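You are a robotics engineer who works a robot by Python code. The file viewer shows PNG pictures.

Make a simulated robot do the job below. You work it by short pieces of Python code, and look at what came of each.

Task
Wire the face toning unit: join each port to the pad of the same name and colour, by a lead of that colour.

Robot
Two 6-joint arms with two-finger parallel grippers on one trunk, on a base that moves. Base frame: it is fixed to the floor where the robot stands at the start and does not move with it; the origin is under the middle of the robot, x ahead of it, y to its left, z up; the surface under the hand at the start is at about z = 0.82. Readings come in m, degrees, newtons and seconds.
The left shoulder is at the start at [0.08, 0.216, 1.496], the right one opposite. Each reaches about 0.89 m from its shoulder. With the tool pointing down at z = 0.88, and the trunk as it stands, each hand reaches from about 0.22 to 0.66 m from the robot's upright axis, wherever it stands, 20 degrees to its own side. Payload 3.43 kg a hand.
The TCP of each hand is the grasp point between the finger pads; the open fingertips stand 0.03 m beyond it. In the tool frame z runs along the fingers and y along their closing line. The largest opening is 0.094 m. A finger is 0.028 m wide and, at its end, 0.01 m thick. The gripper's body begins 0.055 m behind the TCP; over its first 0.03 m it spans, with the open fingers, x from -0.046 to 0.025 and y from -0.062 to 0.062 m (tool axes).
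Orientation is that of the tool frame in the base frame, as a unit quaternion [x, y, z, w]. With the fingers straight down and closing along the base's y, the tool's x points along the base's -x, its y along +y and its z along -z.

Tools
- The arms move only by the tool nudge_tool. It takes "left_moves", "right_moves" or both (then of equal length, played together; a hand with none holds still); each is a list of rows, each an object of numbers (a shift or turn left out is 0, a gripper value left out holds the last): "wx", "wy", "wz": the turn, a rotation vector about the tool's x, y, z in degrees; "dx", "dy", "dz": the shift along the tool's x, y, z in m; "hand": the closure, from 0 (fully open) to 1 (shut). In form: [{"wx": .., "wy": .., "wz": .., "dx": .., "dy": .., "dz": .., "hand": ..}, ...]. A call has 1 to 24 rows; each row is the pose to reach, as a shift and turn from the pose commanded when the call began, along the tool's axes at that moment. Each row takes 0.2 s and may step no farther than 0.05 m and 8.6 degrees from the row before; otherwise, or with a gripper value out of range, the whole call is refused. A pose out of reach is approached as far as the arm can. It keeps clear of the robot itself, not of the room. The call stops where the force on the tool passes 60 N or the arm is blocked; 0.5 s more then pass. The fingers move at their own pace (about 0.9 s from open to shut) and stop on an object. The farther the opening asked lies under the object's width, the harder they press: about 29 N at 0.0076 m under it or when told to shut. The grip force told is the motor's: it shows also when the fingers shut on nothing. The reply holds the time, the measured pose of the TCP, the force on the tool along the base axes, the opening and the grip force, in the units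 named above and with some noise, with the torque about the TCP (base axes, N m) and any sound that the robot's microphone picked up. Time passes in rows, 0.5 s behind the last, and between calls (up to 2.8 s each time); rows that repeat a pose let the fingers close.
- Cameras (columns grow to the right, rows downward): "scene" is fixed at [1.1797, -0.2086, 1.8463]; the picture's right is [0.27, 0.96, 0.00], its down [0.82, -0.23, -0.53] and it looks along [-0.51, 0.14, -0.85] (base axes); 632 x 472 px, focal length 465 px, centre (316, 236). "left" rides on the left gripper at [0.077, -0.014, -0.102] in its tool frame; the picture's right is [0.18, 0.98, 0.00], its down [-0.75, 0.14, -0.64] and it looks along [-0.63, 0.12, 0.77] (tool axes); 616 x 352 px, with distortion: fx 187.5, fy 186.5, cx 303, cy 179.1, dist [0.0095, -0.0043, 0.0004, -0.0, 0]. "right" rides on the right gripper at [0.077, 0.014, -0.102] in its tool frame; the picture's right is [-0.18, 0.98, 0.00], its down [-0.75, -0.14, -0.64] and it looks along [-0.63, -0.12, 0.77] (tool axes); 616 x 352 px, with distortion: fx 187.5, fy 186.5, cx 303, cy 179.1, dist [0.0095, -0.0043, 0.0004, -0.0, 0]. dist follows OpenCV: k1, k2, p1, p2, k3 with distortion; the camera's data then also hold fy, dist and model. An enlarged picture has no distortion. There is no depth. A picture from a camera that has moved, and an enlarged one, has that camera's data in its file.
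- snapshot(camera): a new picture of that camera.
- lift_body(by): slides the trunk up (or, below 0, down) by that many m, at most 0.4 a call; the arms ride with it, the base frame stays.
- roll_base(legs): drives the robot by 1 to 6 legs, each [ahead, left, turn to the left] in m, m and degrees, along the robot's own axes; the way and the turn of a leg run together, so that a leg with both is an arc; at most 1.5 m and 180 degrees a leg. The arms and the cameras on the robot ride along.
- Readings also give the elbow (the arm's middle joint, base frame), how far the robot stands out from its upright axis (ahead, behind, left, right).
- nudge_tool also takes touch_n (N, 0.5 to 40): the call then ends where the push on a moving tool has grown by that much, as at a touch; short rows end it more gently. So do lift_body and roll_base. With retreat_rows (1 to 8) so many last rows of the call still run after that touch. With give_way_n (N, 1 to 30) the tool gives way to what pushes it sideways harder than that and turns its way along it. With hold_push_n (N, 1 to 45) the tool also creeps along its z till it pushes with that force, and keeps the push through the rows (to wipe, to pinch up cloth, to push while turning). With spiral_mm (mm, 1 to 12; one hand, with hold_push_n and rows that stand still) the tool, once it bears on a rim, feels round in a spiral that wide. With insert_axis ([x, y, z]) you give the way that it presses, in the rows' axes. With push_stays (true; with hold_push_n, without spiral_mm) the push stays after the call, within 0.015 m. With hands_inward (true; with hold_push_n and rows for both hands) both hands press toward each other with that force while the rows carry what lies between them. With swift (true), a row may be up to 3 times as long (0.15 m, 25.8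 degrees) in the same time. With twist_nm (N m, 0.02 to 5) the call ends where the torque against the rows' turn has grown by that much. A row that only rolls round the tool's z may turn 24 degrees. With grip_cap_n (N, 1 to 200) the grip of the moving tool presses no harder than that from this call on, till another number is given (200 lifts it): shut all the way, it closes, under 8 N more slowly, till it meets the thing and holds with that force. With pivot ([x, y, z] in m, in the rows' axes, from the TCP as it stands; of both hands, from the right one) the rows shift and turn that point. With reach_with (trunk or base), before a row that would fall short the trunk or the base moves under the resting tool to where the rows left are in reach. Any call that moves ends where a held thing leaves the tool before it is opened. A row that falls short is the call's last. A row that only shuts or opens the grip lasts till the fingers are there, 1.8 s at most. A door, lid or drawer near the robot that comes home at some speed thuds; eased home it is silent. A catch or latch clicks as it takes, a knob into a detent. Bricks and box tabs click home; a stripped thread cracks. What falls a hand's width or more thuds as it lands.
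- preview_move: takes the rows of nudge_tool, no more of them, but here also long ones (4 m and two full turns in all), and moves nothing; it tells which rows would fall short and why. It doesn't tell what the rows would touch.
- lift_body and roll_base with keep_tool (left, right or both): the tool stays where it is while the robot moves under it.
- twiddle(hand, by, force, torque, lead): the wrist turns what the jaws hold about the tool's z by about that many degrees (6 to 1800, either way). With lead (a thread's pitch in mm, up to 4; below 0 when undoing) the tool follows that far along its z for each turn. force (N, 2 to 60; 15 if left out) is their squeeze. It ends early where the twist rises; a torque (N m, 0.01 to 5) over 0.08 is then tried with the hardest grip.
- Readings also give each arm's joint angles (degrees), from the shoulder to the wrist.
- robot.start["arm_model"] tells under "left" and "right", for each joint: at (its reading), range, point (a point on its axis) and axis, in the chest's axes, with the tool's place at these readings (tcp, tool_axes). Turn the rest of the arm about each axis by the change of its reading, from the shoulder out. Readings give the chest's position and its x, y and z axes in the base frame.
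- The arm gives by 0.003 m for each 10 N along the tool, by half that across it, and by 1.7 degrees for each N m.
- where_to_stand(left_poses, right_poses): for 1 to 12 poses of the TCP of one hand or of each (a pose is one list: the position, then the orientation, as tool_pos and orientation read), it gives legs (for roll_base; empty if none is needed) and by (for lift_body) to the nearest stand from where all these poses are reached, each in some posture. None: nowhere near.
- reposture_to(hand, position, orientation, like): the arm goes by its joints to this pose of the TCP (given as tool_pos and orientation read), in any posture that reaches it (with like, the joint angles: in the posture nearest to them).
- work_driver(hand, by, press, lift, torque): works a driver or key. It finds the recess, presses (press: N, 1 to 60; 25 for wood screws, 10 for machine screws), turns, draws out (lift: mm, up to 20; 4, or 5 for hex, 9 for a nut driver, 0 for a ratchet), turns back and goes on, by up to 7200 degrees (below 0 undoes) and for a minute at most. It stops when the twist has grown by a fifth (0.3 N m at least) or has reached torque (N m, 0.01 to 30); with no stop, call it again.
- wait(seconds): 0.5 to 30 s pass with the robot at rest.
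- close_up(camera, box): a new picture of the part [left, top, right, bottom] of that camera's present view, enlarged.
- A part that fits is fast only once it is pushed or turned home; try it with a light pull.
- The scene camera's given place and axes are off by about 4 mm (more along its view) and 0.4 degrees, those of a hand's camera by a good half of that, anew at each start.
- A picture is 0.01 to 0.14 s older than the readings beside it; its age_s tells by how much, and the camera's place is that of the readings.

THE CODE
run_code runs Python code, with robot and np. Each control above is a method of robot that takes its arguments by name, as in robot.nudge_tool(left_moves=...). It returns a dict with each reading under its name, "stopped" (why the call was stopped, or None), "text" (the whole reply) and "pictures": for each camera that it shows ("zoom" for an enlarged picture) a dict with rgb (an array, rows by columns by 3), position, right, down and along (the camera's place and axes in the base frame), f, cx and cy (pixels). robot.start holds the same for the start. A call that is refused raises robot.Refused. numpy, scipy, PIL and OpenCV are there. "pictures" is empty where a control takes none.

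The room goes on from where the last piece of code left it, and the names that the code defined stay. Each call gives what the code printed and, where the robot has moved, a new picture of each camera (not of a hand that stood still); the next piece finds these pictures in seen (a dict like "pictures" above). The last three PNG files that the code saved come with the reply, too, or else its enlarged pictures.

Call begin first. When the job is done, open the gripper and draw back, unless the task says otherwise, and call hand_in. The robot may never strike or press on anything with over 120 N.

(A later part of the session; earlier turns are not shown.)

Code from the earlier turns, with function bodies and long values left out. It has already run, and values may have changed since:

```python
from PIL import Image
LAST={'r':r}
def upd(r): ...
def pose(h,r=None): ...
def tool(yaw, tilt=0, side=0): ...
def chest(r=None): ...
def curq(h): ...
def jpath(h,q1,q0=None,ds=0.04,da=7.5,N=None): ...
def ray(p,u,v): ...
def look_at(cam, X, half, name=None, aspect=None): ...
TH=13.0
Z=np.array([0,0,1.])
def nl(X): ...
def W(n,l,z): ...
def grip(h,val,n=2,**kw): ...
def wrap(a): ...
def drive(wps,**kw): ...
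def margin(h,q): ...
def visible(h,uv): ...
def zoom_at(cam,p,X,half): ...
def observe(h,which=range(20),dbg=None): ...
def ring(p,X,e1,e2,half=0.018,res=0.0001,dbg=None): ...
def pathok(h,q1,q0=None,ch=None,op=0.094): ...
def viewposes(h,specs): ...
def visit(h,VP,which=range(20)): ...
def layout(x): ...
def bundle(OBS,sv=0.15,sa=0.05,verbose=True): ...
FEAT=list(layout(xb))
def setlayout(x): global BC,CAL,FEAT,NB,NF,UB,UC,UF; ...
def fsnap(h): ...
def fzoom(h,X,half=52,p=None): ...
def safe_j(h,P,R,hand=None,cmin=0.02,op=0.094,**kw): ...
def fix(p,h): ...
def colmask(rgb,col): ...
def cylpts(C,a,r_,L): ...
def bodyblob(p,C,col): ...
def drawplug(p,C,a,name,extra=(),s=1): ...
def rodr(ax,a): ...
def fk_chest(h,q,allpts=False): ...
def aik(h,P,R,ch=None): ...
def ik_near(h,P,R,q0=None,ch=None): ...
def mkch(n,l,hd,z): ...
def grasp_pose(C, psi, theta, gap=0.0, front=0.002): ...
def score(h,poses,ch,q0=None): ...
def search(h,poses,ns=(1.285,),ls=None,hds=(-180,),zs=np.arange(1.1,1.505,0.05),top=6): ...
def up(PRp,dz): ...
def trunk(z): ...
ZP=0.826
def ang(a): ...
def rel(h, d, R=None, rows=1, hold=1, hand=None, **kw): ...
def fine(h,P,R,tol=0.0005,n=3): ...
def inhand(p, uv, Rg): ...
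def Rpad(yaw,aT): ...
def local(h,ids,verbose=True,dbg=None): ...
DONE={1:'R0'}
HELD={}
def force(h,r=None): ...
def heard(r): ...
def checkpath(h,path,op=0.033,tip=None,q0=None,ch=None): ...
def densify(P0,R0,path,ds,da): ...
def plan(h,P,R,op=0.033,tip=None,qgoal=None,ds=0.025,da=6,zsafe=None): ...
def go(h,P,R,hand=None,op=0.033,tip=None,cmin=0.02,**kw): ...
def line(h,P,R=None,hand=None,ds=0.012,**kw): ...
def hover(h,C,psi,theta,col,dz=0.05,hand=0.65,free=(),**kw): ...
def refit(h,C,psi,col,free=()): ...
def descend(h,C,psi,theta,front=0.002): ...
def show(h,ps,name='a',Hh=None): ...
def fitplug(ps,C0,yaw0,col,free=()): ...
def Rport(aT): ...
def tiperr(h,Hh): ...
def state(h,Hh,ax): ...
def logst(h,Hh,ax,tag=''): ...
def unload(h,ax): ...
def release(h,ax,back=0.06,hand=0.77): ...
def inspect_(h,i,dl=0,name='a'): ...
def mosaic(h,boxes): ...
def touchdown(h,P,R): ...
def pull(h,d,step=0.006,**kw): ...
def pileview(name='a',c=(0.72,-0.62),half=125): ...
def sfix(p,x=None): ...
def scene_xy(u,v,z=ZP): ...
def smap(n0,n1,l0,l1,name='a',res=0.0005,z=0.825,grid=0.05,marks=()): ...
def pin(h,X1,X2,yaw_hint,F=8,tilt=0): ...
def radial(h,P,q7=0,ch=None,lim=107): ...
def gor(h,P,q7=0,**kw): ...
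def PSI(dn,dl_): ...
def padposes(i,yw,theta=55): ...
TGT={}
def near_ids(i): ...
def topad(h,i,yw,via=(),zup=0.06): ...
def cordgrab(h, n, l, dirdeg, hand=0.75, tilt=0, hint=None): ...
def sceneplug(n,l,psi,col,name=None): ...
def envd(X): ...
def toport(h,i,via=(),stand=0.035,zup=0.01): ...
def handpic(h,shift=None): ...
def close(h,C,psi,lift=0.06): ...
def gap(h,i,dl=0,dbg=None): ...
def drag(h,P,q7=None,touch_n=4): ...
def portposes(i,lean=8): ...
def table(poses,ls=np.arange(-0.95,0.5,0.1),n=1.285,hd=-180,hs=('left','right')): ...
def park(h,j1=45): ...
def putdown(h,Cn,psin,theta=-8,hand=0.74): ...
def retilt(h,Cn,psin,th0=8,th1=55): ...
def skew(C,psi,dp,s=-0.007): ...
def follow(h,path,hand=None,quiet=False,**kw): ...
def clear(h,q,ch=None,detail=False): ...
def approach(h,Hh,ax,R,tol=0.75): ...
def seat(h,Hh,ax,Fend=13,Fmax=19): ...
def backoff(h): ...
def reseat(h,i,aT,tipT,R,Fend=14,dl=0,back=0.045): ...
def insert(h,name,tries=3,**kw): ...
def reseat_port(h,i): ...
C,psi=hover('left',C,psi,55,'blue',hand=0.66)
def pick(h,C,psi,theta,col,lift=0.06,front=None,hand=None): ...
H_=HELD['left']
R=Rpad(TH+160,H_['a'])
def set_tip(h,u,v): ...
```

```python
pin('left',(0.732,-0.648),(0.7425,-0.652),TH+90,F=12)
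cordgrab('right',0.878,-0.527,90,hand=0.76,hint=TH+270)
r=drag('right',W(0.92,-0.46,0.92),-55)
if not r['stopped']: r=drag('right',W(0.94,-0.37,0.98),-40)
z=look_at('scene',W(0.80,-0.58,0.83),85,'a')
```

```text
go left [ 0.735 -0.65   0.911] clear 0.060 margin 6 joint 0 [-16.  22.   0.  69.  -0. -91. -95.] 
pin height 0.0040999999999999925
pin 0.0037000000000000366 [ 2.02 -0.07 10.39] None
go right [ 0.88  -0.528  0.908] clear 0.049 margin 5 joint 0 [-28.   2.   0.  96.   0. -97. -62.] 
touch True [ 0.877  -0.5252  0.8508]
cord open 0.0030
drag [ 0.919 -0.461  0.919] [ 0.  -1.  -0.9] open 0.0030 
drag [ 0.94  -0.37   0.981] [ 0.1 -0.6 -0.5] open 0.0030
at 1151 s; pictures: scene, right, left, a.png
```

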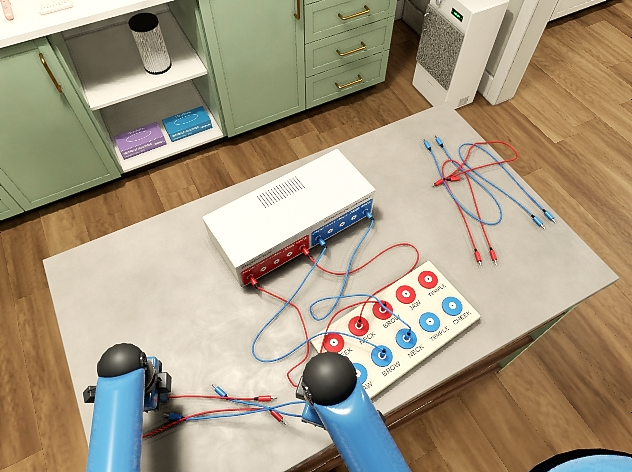

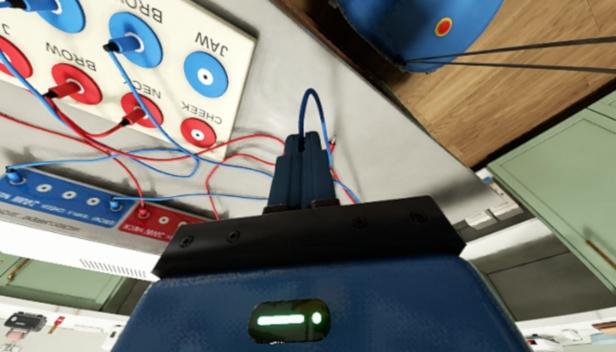

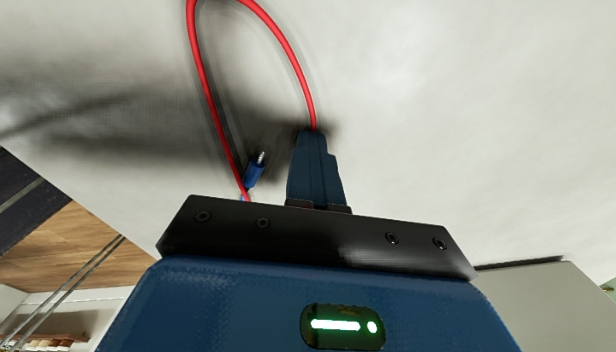

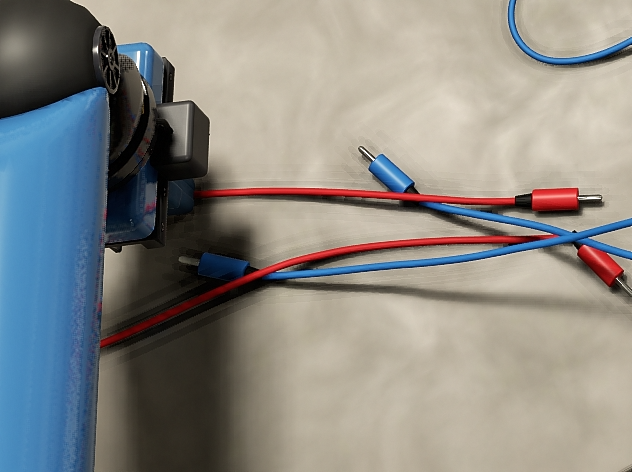

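```python
ims=[]
for P in (W(0.95,-0.32,0.98),W(0.955,-0.27,0.99)):
    r=drag('right',P,-25); ims.append(look_at('scene',W(0.82,-0.54,0.83),75)['rgb'])
    if r['stopped']: break
Image.fromarray(np.hstack(ims)).save('a.png')
```

```text
drag [ 0.951 -0.32   0.98 ] [-1.3 -0.2  0.2] open 0.0030 
drag [ 0.953 -0.27   0.99 ] [-0.7 -0.9 -0.2] open 0.0030
at 1157 s; pictures: scene, right, a.png
```

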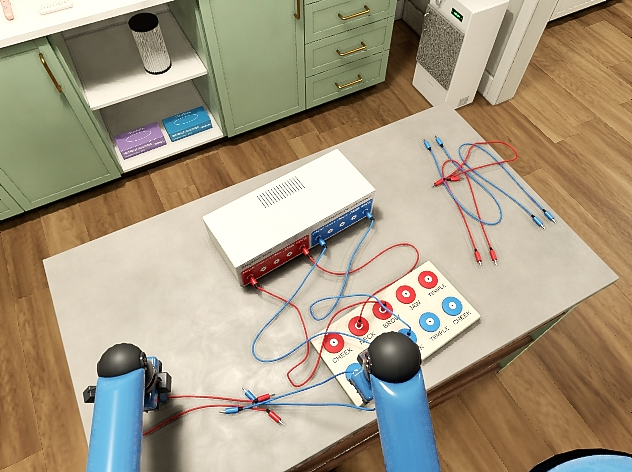

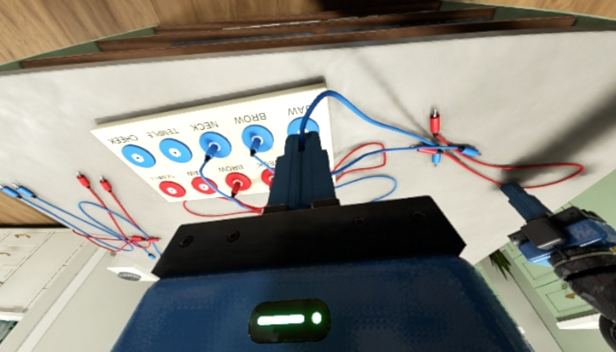

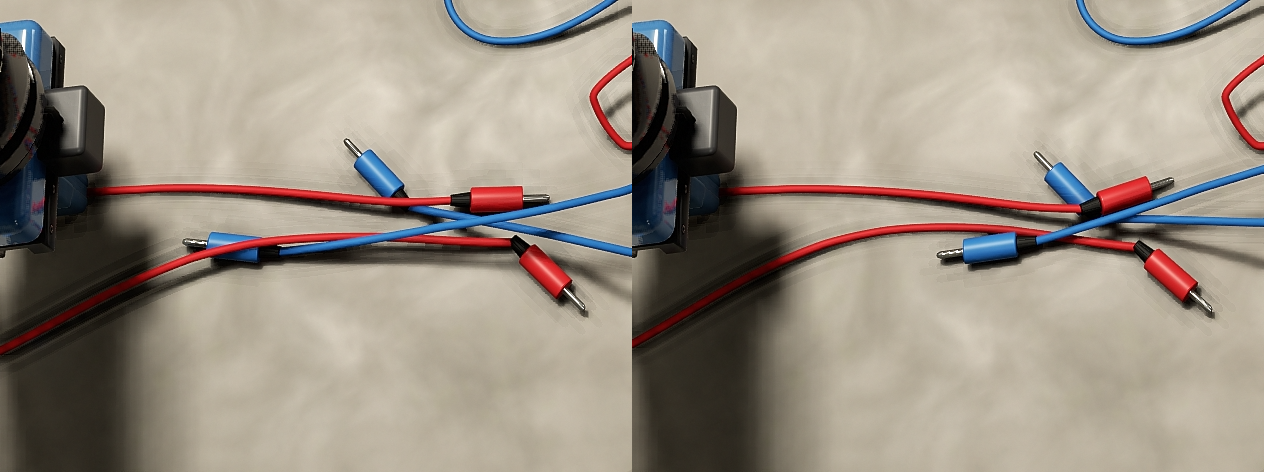

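```python
ims=[]
for P in (W(0.955,-0.23,1.0),W(0.93,-0.24,1.08)):
    r=drag('right',P,-25); ims.append(look_at('scene',W(0.83,-0.48,0.83),65)['rgb'])
    if r['stopped']: break
Image.fromarray(np.hstack(ims)).save('a.png')
```

```text
drag [ 0.957 -0.23   1.   ] [-0.1 -0.2  0.5] open 0.0030 
drag [ 0.929 -0.239  1.08 ] [ 0.1  0.5 -0.4] open 0.0030
at 1163 s; pictures: scene, right, a.png
```

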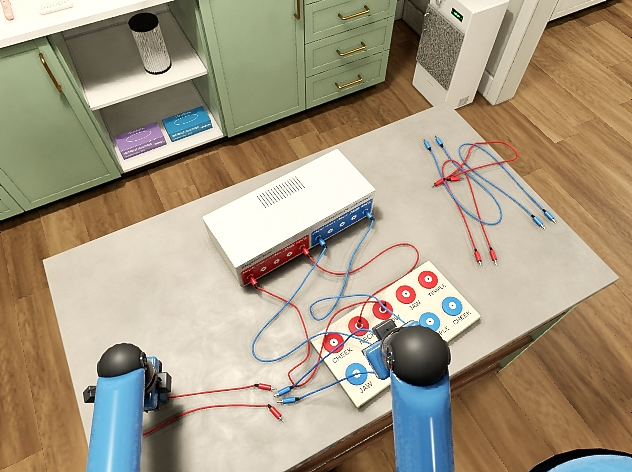

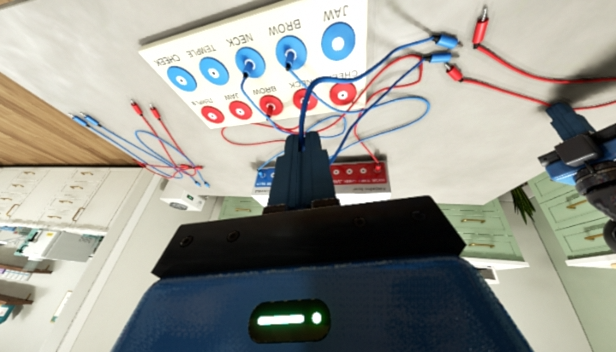

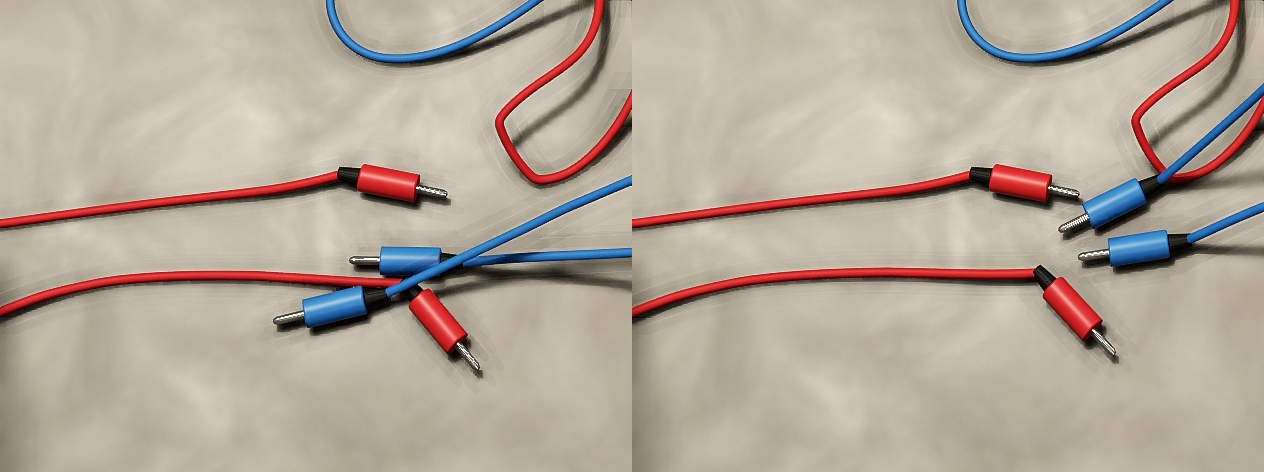

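```python
r=rel('left',[0,0,0.08],rows=6,touch_n=25); park('left',50)
gor('right',W(0.85,-0.36,1.18),-30,op=0.003,ds=0.015)
gor('right',W(0.76,-0.46,1.28),-20,op=0.003,ds=0.015)
for n_,l_,z_,q7 in [(0.60,-0.72,1.25,10),(0.60,-0.73,1.16,10),(0.61,-0.65,1.08,10),(0.63,-0.55,0.99,10),(0.655,-0.46,0.91,0)]:
    gor('right',W(n_,l_,z_),q7,op=0.003,ds=0.015,da=4)
P,R,q=radial('right',W(0.665,-0.43,0.858),0); line('right',P,R,touch_n=4)
z=look_at('scene',W(0.65,-0.6,0.82),100,'a')
```

```text
go left [ 0.79  -1.29   1.334] clear 0.094 margin 5 joint 0 [  50.   55.    0.   85.    0. -110.    0.] 
Traceback (most recent call last):
  File "code127", line 3, in <module>
    gor('right',W(0.85,-0.36,1.18),-30,op=0.003,ds=0.015)
    ~~~^^^^^^^^^^^^^^^^^^^^^^^^^^^^^^^^^^^^^^^^^^^^^^^^^^
  File "code69", line 9, in gor
    P,R,q=radial(h,P,q7); return go(h,P,R,qgoal=q,**kw)
                                 ~~^^^^^^^^^^^^^^^^^^^^
  File "code49", line 37, in go
    c=plan(h,P,R,op,tip,**kw); assert c[1]>cmin,('clearance',c[1])
  File "code49", line 34, in plan
    assert cands,'no path'
           ^^^^^
AssertionError: no path
at 1173 s; pictures: scene, left
```

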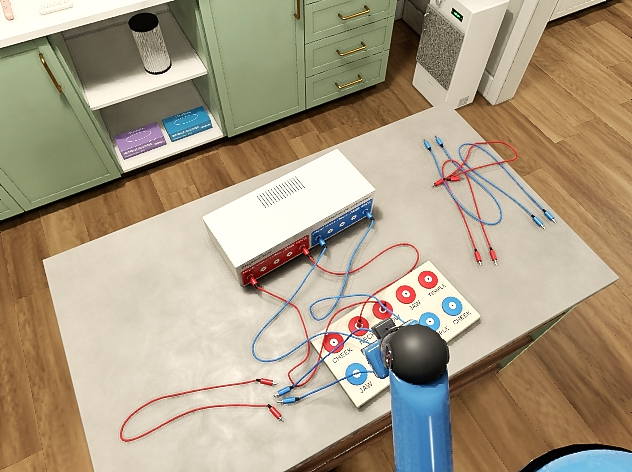

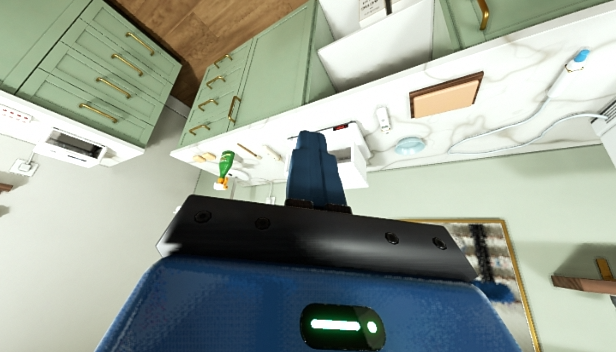

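```python
print(curq('right'),clear('right',curq('right'),detail=True))
P,R,q=radial('right',W(0.80,-0.37,1.18),-25); print(q,clear('right',q,detail=True))
r=follow('right',jpath('right',q,ds=0.015,da=4),quiet=True)
gor('right',W(0.74,-0.47,1.28),-15,op=0.003,ds=0.015)
for n_,l_,z_,q7 in [(0.60,-0.72,1.25,10),(0.60,-0.73,1.16,10),(0.61,-0.65,1.08,10),(0.63,-0.55,0.99,10),(0.655,-0.46,0.91,0)]:
    gor('right',W(n_,l_,z_),q7,op=0.003,ds=0.015,da=4)
P,R,q=radial('right',W(0.665,-0.43,0.858),0); line('right',P,R,touch_n=4)
z=look_at('scene',W(0.65,-0.6,0.82),100,'a')
```

```text
[  22.9  -14.9    0.   141.3    0.  -104.4  -25.3] {'upper': np.float64(0.32698902958819265), 'fore': np.float64(0.3317256642588709), 'wrist': np.float64(0.2969374903106407), 'hand': np.float64(0.266243280414886), 'self': np.float64(0.015113823316983188)}
[  -1.9983    3.0118    0.      139.9712   -0.0015 -104.977   -24.9948] {'upper': np.float64(0.26523309655816807), 'fore': np.float64(0.2752330965581681), 'wrist': np.float64(0.3853459132212306), 'hand': np.float64(0.35017708422136123), 'self': np.float64(0.07302935921524173)}
go right [ 0.741 -0.473  1.282] clear 0.075 margin 7 line 0 [ -14.   19.    0.  136.   -0. -106.  -15.] 
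go right [ 0.599 -0.722  1.249] clear 0.115 margin 9 joint 0 [-31.  75.   0.  29.  -0. -96.  10.] 
go right [ 0.599 -0.73   1.16 ] clear 0.196 margin 20 line 0 [-32.  67.   0.  30.   0. -85.  10.] 
go right [ 0.611 -0.65   1.08 ] clear 0.198 margin 23 line 0 [-26.  62.   0.  26.  -0. -86.  10.] 
go right [ 0.631 -0.55   0.99 ] clear 0.140 margin 27 line 0 [-18.  46.   0.  42.   0. -87.  10.] 
go right [ 0.655 -0.46   0.911] clear 0.055 margin 28 line 0 [-11.  38.   0.  43.   0. -80.   0.]
at 1202 s; pictures: scene, right, a.png
```

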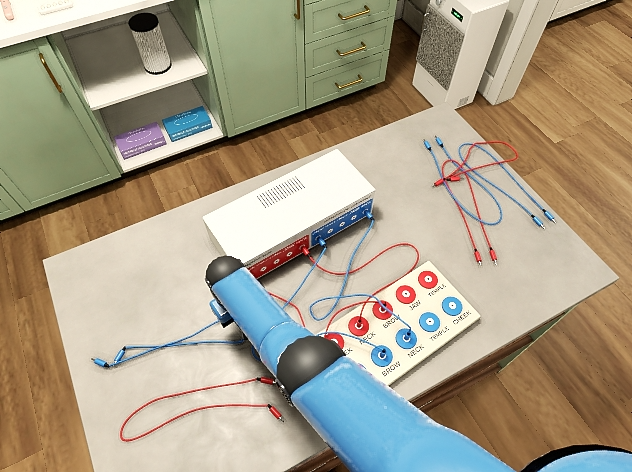

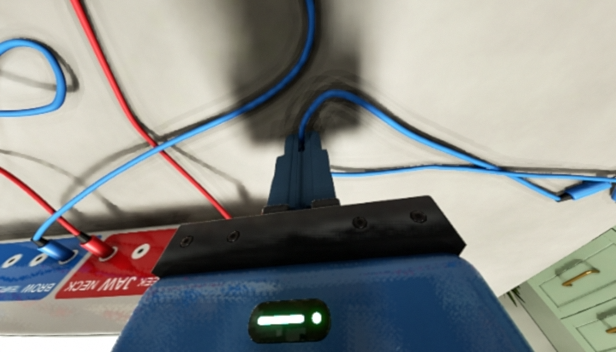

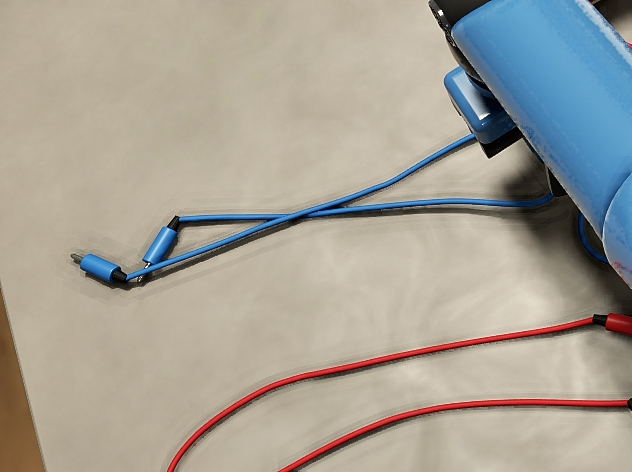

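```python
line('right',W(0.665,-0.43,0.852)); grip('right',0.74,3); r=rel('right',[0,0,0.05],rows=8)
line('right',W(0.66,-0.42,1.0),tool(TH+180,12)); park('right',40)
ps=smap(0.52,0.96,-0.84,-0.20,res=0.0006)
```

```text
go right [0.698 0.062 1.334] clear 0.078 margin 5 joint 0 [  40.   55.    0.   85.    0. -110.   -0.]
at 1212 s; pictures: scene, right, a.png
```

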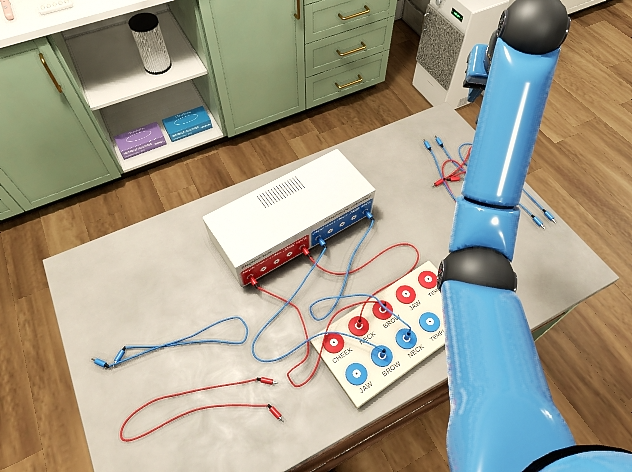

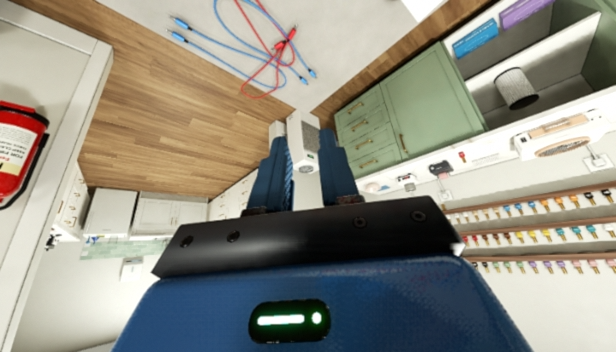

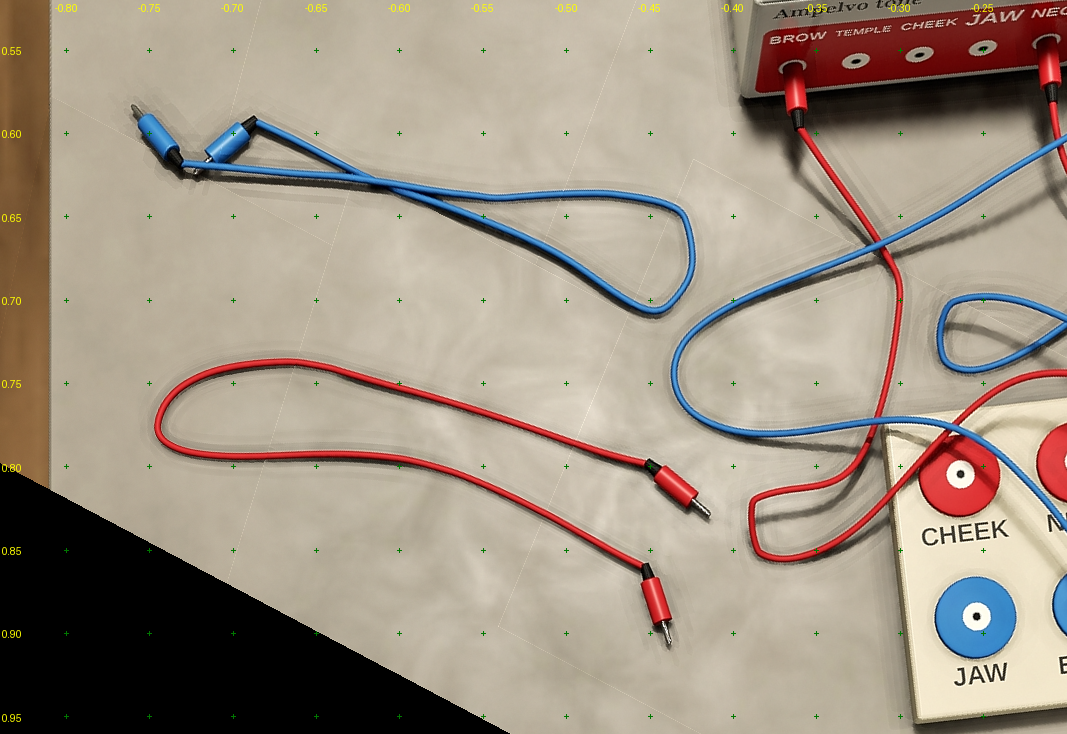

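```python
C,psi=W(0.812,-0.434,ZP),PSI(0.68,0.74)
for dp in (0,10,18):
    C2,psi2=skew(C,psi,dp); g=grasp_pose(C2,psi2,55); print(dp); table([g,up(g,0.05)],ls=[-0.85,-0.75,-0.65,-0.57,-0.5],hs=('left',))
for yw in (-20,0,20): print(yw); table(padposes(0,yw),ls=[-0.57,-0.45,-0.35,-0.25],n=1.33,hs=('left',))
```

```text
0
left  -0.75:1.5(z1.15-1.15) -0.65:1.7(z1.25-1.25) -0.57:1.4(z1.30-1.30) -0.50:1.3(z1.35-1.35)
10
left  -0.75:2.0(z1.15-1.20) -0.65:2.0(z1.25-1.30) -0.57:2.0(z1.35-1.35) -0.50:2.0(z1.40-1.40)
18
left  -0.75:2.0(z1.15-1.25) -0.65:2.0(z1.20-1.35) -0.57:2.0(z1.30-1.40) -0.50:2.0(z1.35-1.40)
-20
left  -0.57:2.0(z1.15-1.40) -0.45:1.9(z1.25-1.50) -0.35:2.0(z1.25-1.50) -0.25:2.0(z1.30-1.50)
0
left  -0.57:2.0(z1.20-1.35) -0.45:1.7(z1.25-1.50) -0.35:1.9(z1.30-1.50) -0.25:2.0(z1.30-1.50)
20
left  -0.57:2.0(z1.20-1.20) -0.45:1.8(z1.30-1.45) -0.35:1.8(z1.35-1.50) -0.25:2.0(z1.35-1.50)
at 1212 s; pictures: none, as the robot has not moved
```

```python
def hover_skew(h,C,psi,dp,theta,col,hand=0.64,dz=0.05,**kw):
    C2,psi2=skew(C,psi,dp); g=grasp_pose(C2,psi2,theta); b=score(h,[up(g,dz),g],chest()); assert b and b[0]>1,b
    go(h,*up(g,dz),hand=hand,qgoal=b[3][0],**kw); upd(robot.wait(seconds=0.5)); return refit(h,C,psi,col)
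def pick_skew(h,C,psi,dp,theta,lift=0.06,front=0.0028):
    C2,psi2=skew(C,psi,dp); e=descend(h,C2,psi2,theta,front=front); assert abs(e[2])<1.9
    close(h,C2,psi2,lift); assert 0.009<LAST['r'][h+'_opening']<0.0125,'bad grip'
trunk(1.35)
C,psi=hover_skew('left',C,psi,12,55,'red')
```

```text
go left [ 0.801 -0.451  0.897] clear 0.050 margin 5 joint 0 [-21.  28.   0.  62.  55. -98.  85.] 
plug [ 0.8123 -0.4341  0.826 ] psi 63.7 fit 0.14
at 1226 s; pictures: scene, right, left, a.png
```

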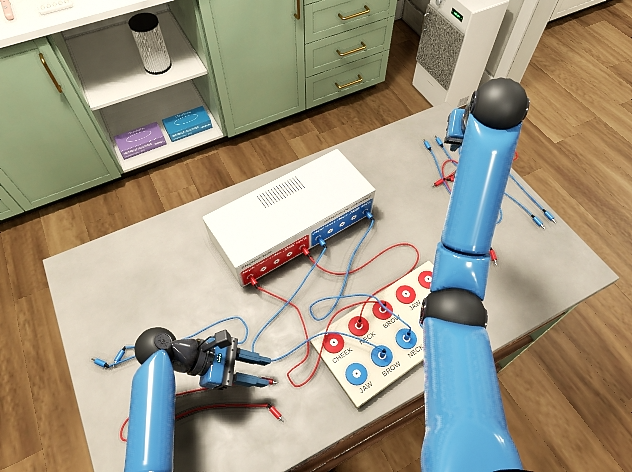

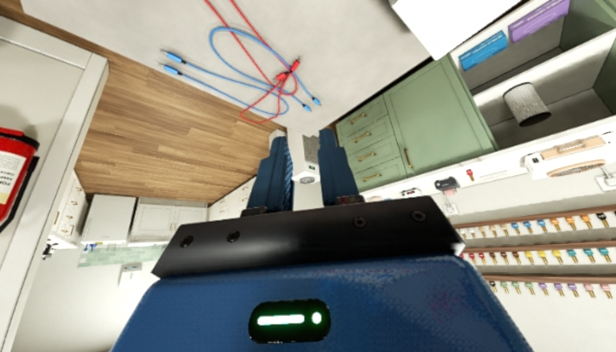

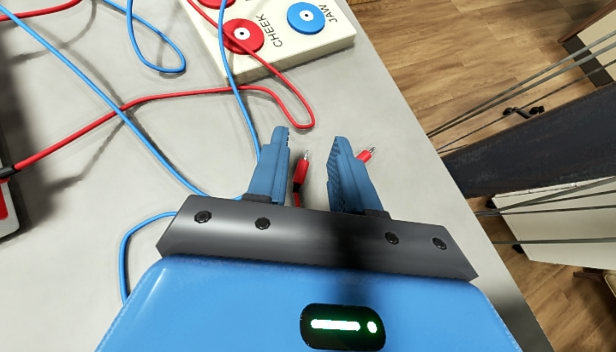

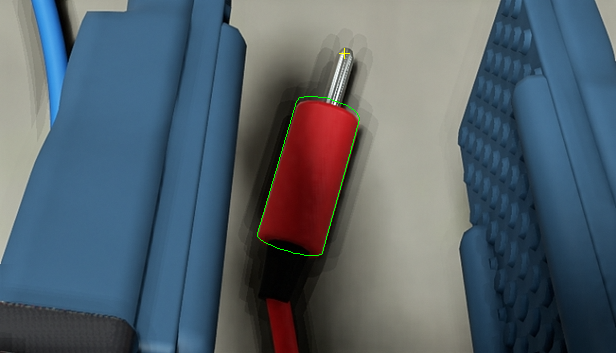

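```python
pick_skew('left',C,psi,12,55,lift=0.07)
H_=HELD['left']; R=Rpad(TH+160,H_['a'])
go('left',W(0.80,-0.46,0.97)-R@H_['tip'],R,op=0.012,tip=H_['tip'],ds=0.02,da=6)
r=drive([(1.35,-0.42,-180)])
go('left',W(0.87,-0.285,0.94)-R@H_['tip'],R,op=0.012,tip=H_['tip'],ds=0.02,da=6)
line('left',W(0.86,-0.28,0.865)-R@H_['tip'],R,touch_n=4)
show('left',[H_['pic'],handpic('left')])
```

```text
touch True err mm [-0.7 -1.5  0.5] [ 0.7 -0.1  1. ]
open 0.0103 tip [0.0103 0.     0.0545]
lifted: open 0.0103 [0.4 0.5 0. ] None
go left [ 0.823 -0.467  1.02 ] clear 0.030 margin 8 line 0 [-46.  14.   0. 117. -15. -98.  19.] 
stop None base [   1.349   -0.419 -180.014] [1.4065, -0.1102, -166.9] [1.4084, -0.1052, 1.3494]
go left [ 0.89  -0.293  0.989] clear 0.024 margin 19 line 0 [-49.  14.   0. 111. -16. -93.  23.]
at 1248 s; pictures: scene, right, left, a.png
```

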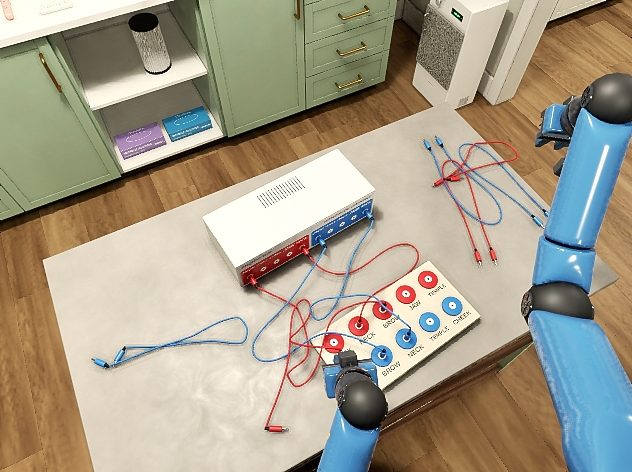

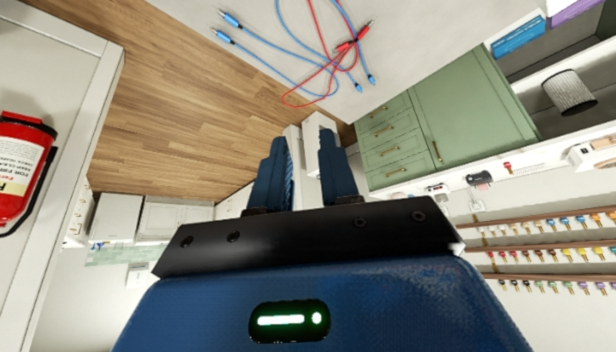

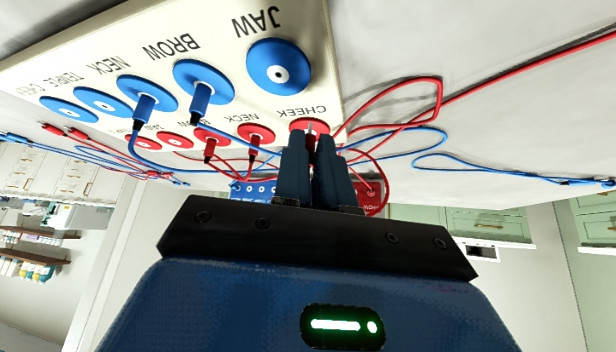

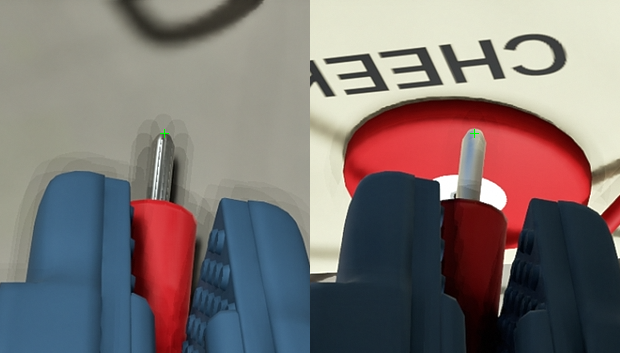

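```python
line('left',FEAT[0]+W(0.012,-0.006,0.014)-R@H_['tip'],R,touch_n=4,ds=0.006)
r=rel('left',[0,0,-0.02],rows=20,hold=0,touch_n=2.5); print(r['stopped'] is not None,force('left')); upd(robot.wait(seconds=0.5))
dl,ob=local('left',near_ids(0)); hp=handpic('left'); print('model tip - hole',nl(tiperr('left',FEAT[0]+dl))*1000)
im=Image.fromarray(np.hstack([H_['pic']['rgb'][100:260,250:400],hp['rgb'][100:260,250:400]])).resize((1200,640),Image.LANCZOS); im.save('a.png')
```

```text
True [ 0.4 -0.4  0.6]
 local [(5, np.float64(8.1)), (3, np.float64(8.17)), (8, np.float64(8.17)), (4, np.float64(8.19)), (9, np.float64(8.14))] offset nlz mm [ 0.5699 -0.7529 -0.9559] rms 0.51
model tip - hole [11.6258 -4.6973 -0.4316]
at 1255 s; pictures: scene, left, a.png
```

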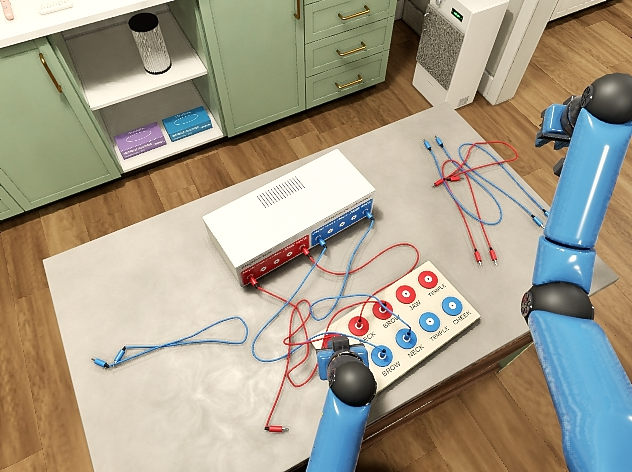

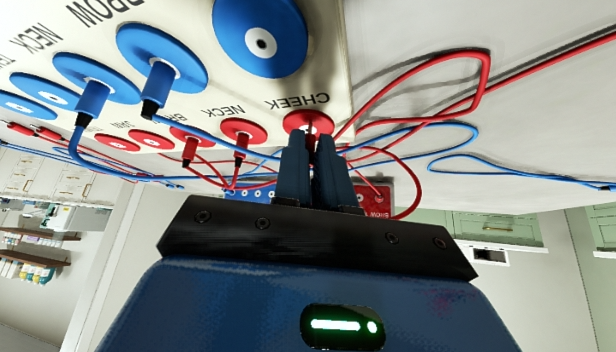

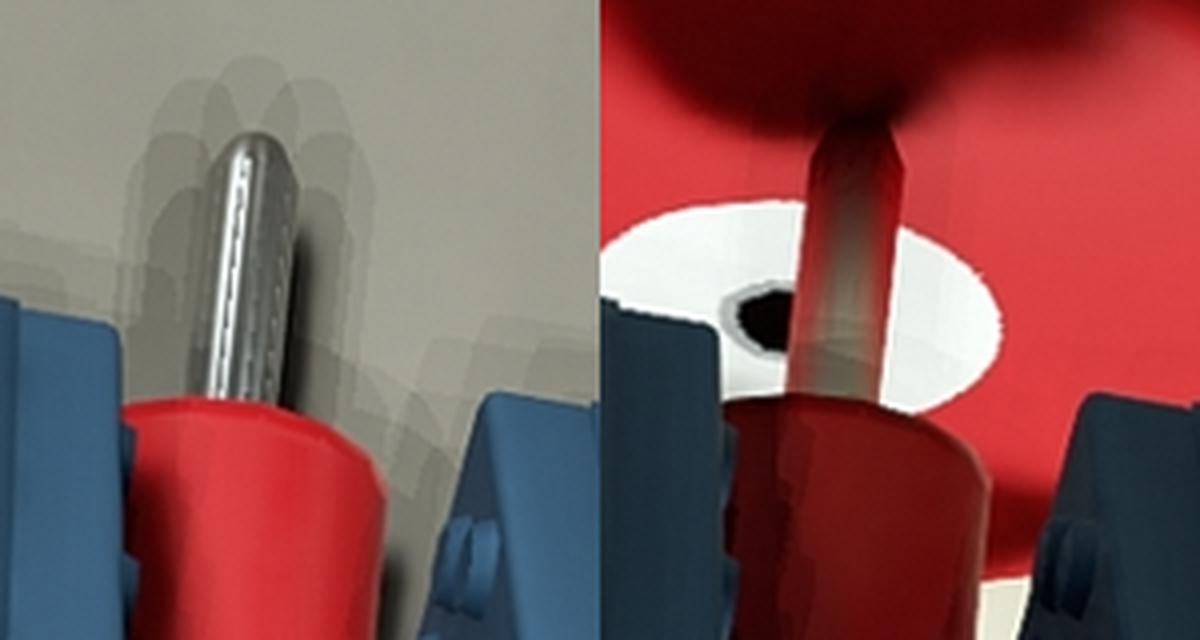

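```python
h='left'; H_=HELD[h]
print('dl',dl, 'err',np.round(nl(tiperr(h,FEAT[0]+dl))*1000,2), force(h) if callable(force) else None)
hp2=handpic(h)
show(h,[H_['pic'],hp2])
```

```text
dl [ 0.0007 -0.0006 -0.001 ] err [11.63 -4.7  -0.43] [-0.04 -0.13  0.83]
at 1255 s; pictures: a.png
```

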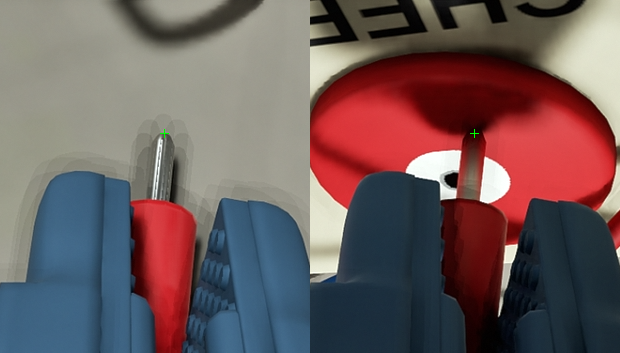

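```python
def ptip(p,u,v,X0,nr):
    o,d=ray(p,u,v); T=o+d*((X0-o)@nr)/(d@nr); return p['R'].T@(T-p['P']),T
for (u,v) in [(315,128),(313.5,133),(315,131)]:
    t,T=ptip(hp2,u,v,FEAT[0]+dl,Z); print(np.round(t*1000,2), np.round(nl(T-FEAT[0]-dl)*1000,2))
print(H_['tip']*1000)
big=Image.fromarray(np.hstack([H_['pic']['rgb'][110:260,260:370],hp2['rgb'][110:260,260:370]])).resize((1100,750),Image.LANCZOS); big.save('a.png')
```

```text
[11.67 -0.34 53.03] [13.61 -5.07  0.  ]
[10.6  -0.31 53.76] [12.39 -4.65  0.  ]
[11.06 -0.2  53.44] [12.87 -4.95  0.  ]
[10.2739  0.     54.5079]
at 1255 s; pictures: a.png
```

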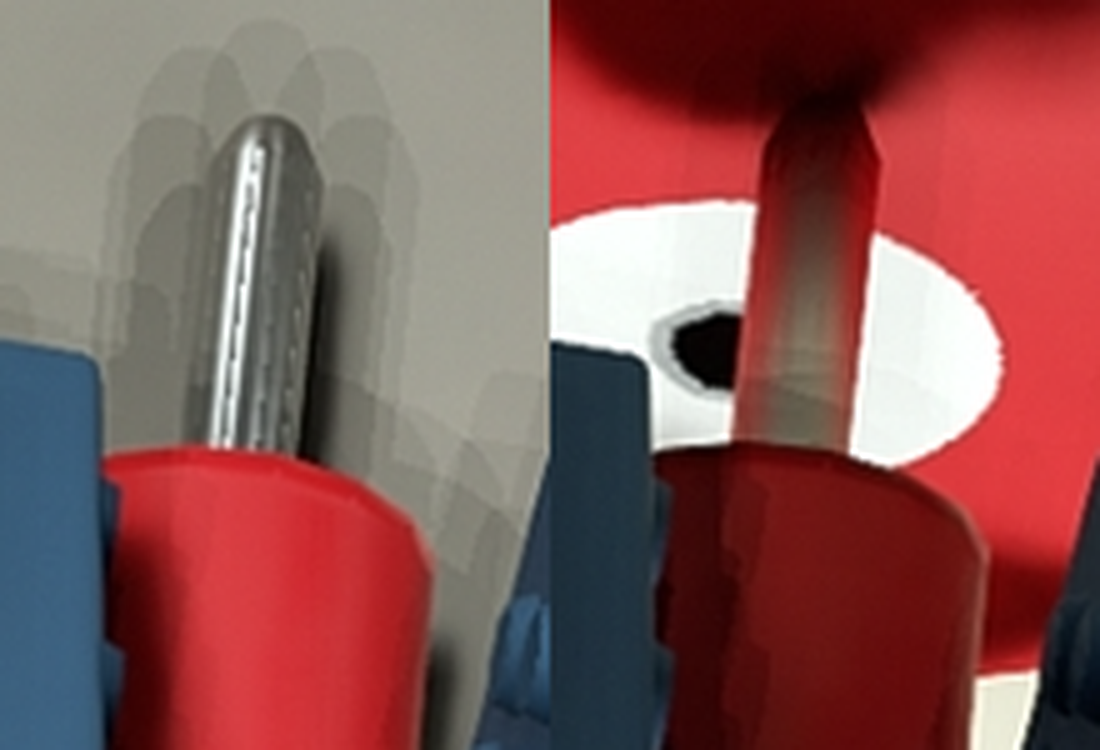

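```python
H_['tip']=H_['tip']+np.array([0.0010,0,-0.0007]); aa=np.radians(37.5); H_['a']=np.array([np.sin(aa),0,np.cos(aa)])
rel(h,[0,0,0.008],rows=3,hold=1)
R=Rpad(TH+160,H_['a']); Pp=FEAT[0]+dl-R@H_['tip']
line(h,Pp+Z*0.010,R,touch_n=4); upd(robot.wait(seconds=0.5))
dl,ob=local(h,near_ids(0)); TGT[h]=(0,FEAT[0]+dl,-Z,R,dl)
print(np.round(nl(tiperr(h,FEAT[0]+dl))*1000,2))
show(h,[hp2,handpic(h)])
```

```text
local [(0, np.float64(8.06)), (3, np.float64(8.18)), (8, np.float64(8.15)), (4, np.float64(8.19))] offset nlz mm [ 0.1486 -0.5759  0.1971] rms 0.59
[0.8  0.27 9.61]
at 1257 s; pictures: scene, left, a.png
```

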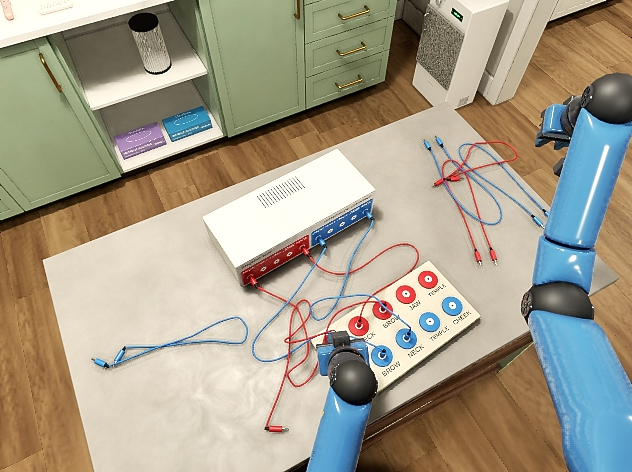

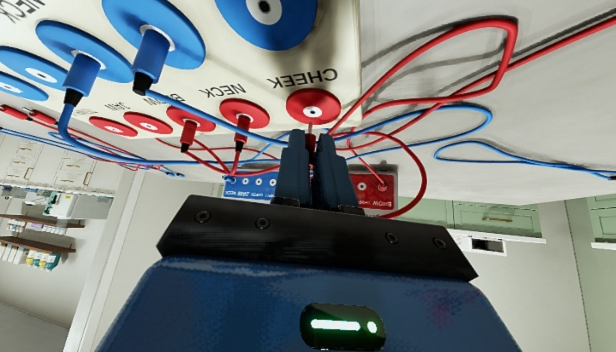

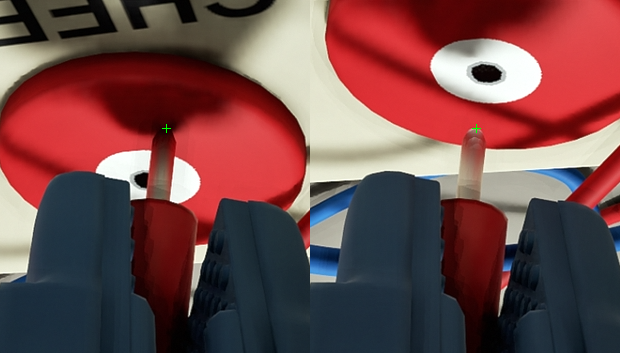

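```python
ok=insert('left','R2'); print(ok,DONE)
```

```text
start(1) depth -2.7 lat [-0.1 -0.4  0. ] Fax 0.0 Flat [-0.2 -0.2  0. ] open 0.0103  
 first depth 4.6 lat [0.8 0.9 0. ] Fax 2.2 Flat [ 0.5 -0.4  0. ] open 0.0103  
  6.6/2N 8.5/6N 9.9/9N 13.4/10N 13.7/8N*SNAP 14.2/10N 15.7/13N 15.7/14N 15.7/17N | lat [-0.5  1.4  0. ] Flat 1.6
 unloaded [-1.51  0.31  2.48]
 released None [-0.2 -0.2  0.3]
gap (-0.31, 59)
True {1: 'R0', 14: 'R0', 2: 'R3', 10: 'R3', 19: 'B2', 7: 'B2', 15: 'B3', 6: 'B3', 0: 'R2'}
at 1276 s; pictures: scene, left, a.png
```

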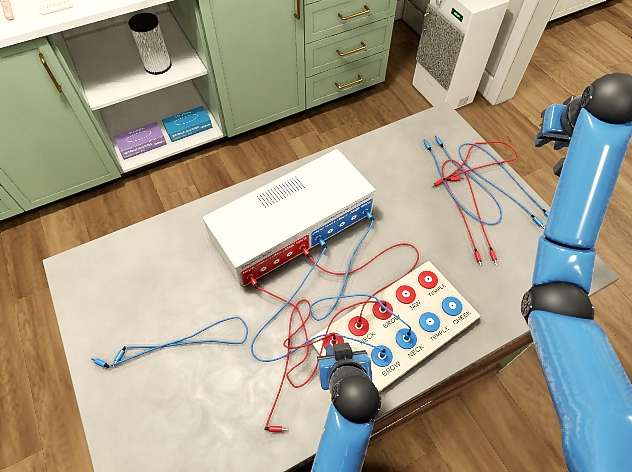

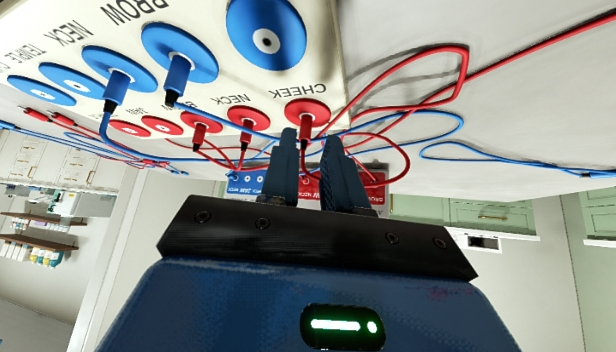

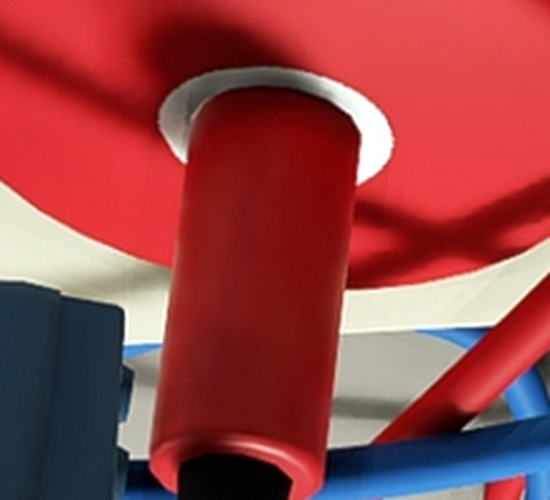

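```python
P,R=pose('left')
rel('left',-R[:,2]*0.03+Z*0.03,rows=4,touch_n=5); rel('left',Z*0.09,rows=5,touch_n=5)
smap(0.5,1.0,-0.62,-0.05,'a')
```

```text
at 1283 s; pictures: scene, left, a.png
```

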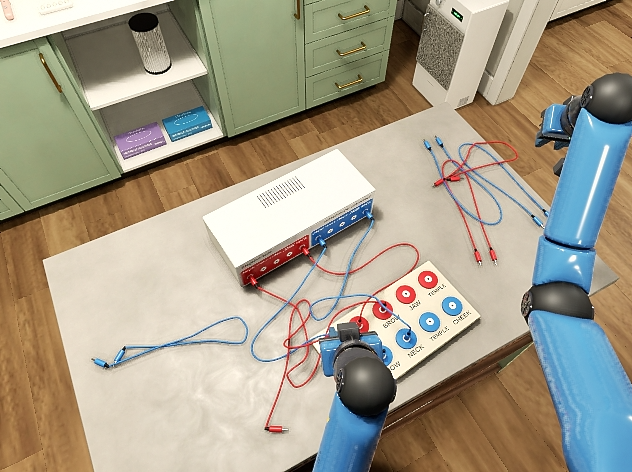

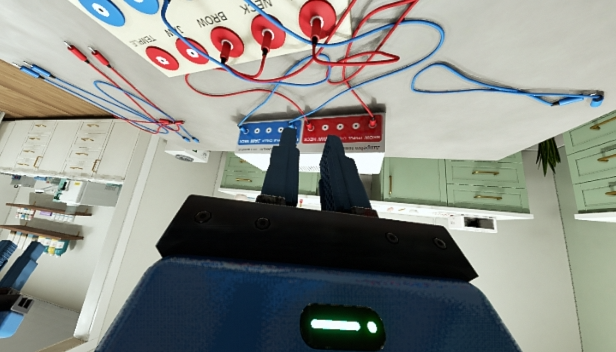

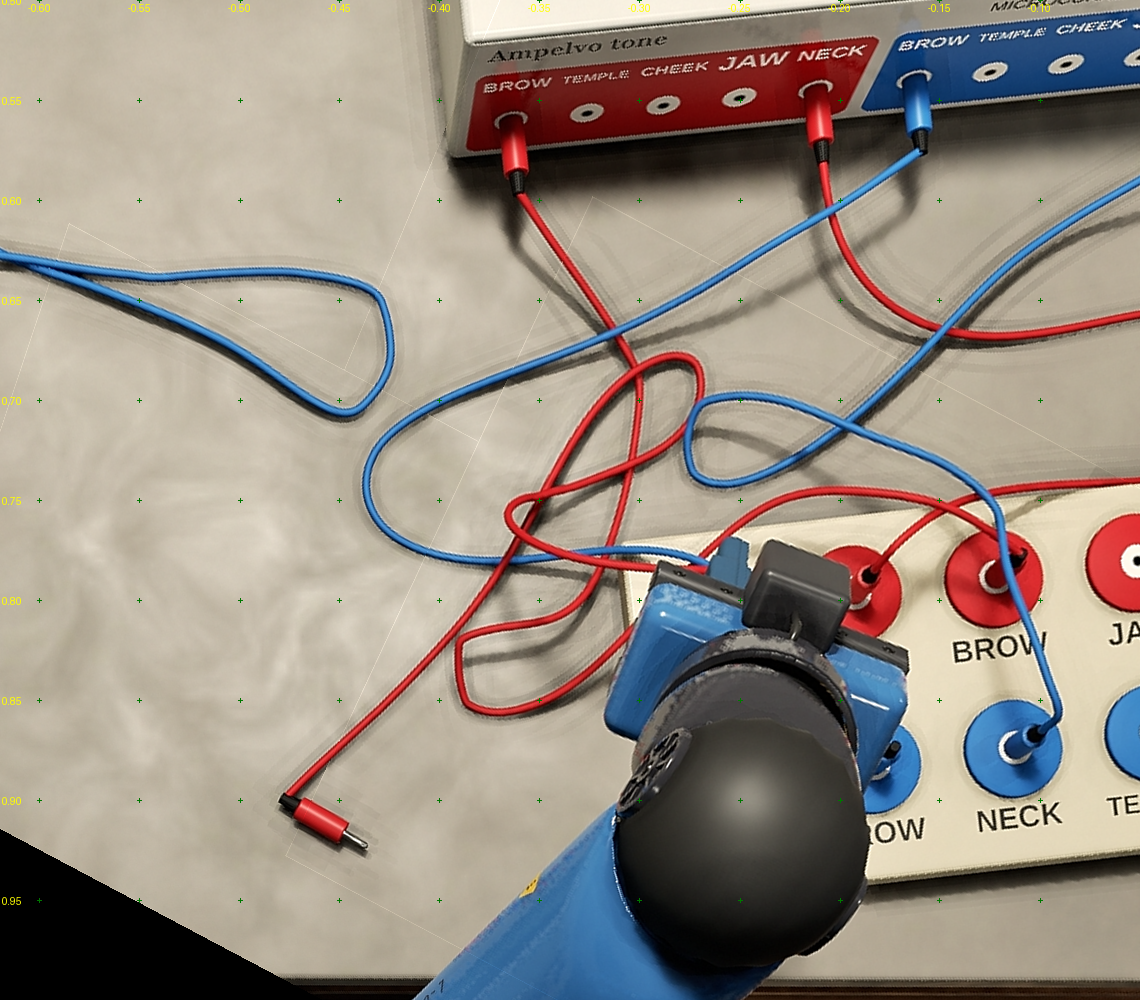

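```python
print([ (j.get('range')) for j in robot.start['arm_model']['left']['joints']] if 'joints' in robot.start['arm_model']['left'] else robot.start['arm_model']['left'])
C,psi=sceneplug(0.911,-0.459,PSI(0.52,0.85),'red','a')
g=grasp_pose(C,psi,-4)
print('pick'); table([up(g,0.05),g],ls=np.arange(-0.9,0.0,0.1))
print('port'); table(portposes(12,4),ls=np.arange(-0.9,0.0,0.1))
```

```text
{'at': [9.45, 22.56, 0.0, 79.45, 0.0, -102.01, -9.45], 'range': [[-107.0, 107.0], [-66.0, 124.0], [0.0, 0.0], [2.0, 147.0], [-164.0, 164.0], [-115.0, 115.0], [-172.0, 172.0]], 'point': [[0.0796, 0.2156, 0.1021], [0.0796, 0.2156, 0.0002], [0.1208, 0.2225, -0.1002], [0.2505, 0.2441, -0.3202], [0.3562, 0.2617, -0.3352], [0.5645, 0.2964, -0.2902], [0.5645, 0.2964, -0.3602]], 'axis': [[-0.0003, 0.0, 1.0], [0.1643, -0.9864, 0.0], [0.0, 0.0, 0.0], [0.1643, -0.9864, 0.0], [-0.9648, -0.1607, -0.2084], [0.1643, -0.9864, 0.0], [-0.0003, 0.0, 1.0]], 'slides': [False, False, False, False, False, False, False], 'tcp': [0.5646, 0.2964, -0.4952], 'tool_axes': [[-1.0, -0.0001, -0.0003], [-0.0001, 1.0, 0.0], [0.0003, 0.0, -1.0]]}
scene plug [ 0.911 -0.46   0.826] psi 72 fit 0.60
pick
left  -0.80:2.0(z1.30-1.30) -0.70:1.8(z1.40-1.45) -0.60:1.8(z1.45-1.50) -0.50:2.0(z1.45-1.50) -0.40:2.0(z1.45-1.50) -0.30:2.0(z1.45-1.50) -0.20:2.0(z1.50-1.50) -0.10:2.0(z1.50-1.50)
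right  -0.90:2.0(z1.45-1.50) -0.80:2.0(z1.45-1.50) -0.70:2.0(z1.45-1.50) -0.60:2.0(z1.50-1.50) -0.50:2.0(z1.50-1.50) -0.40:1.4(z1.45-1.50)
port
left  -0.30:1.7(z1.30-1.30) -0.20:1.9(z1.35-1.35) -0.10:1.9(z1.35-1.35)
right  -0.80:1.3(z1.20-1.20) -0.70:1.7(z1.30-1.30) -0.60:1.9(z1.35-1.35) -0.50:1.9(z1.35-1.35) -0.40:1.9(z1.35-1.35) -0.30:1.7(z1.30-1.30)
at 1283 s; pictures: a.png
```

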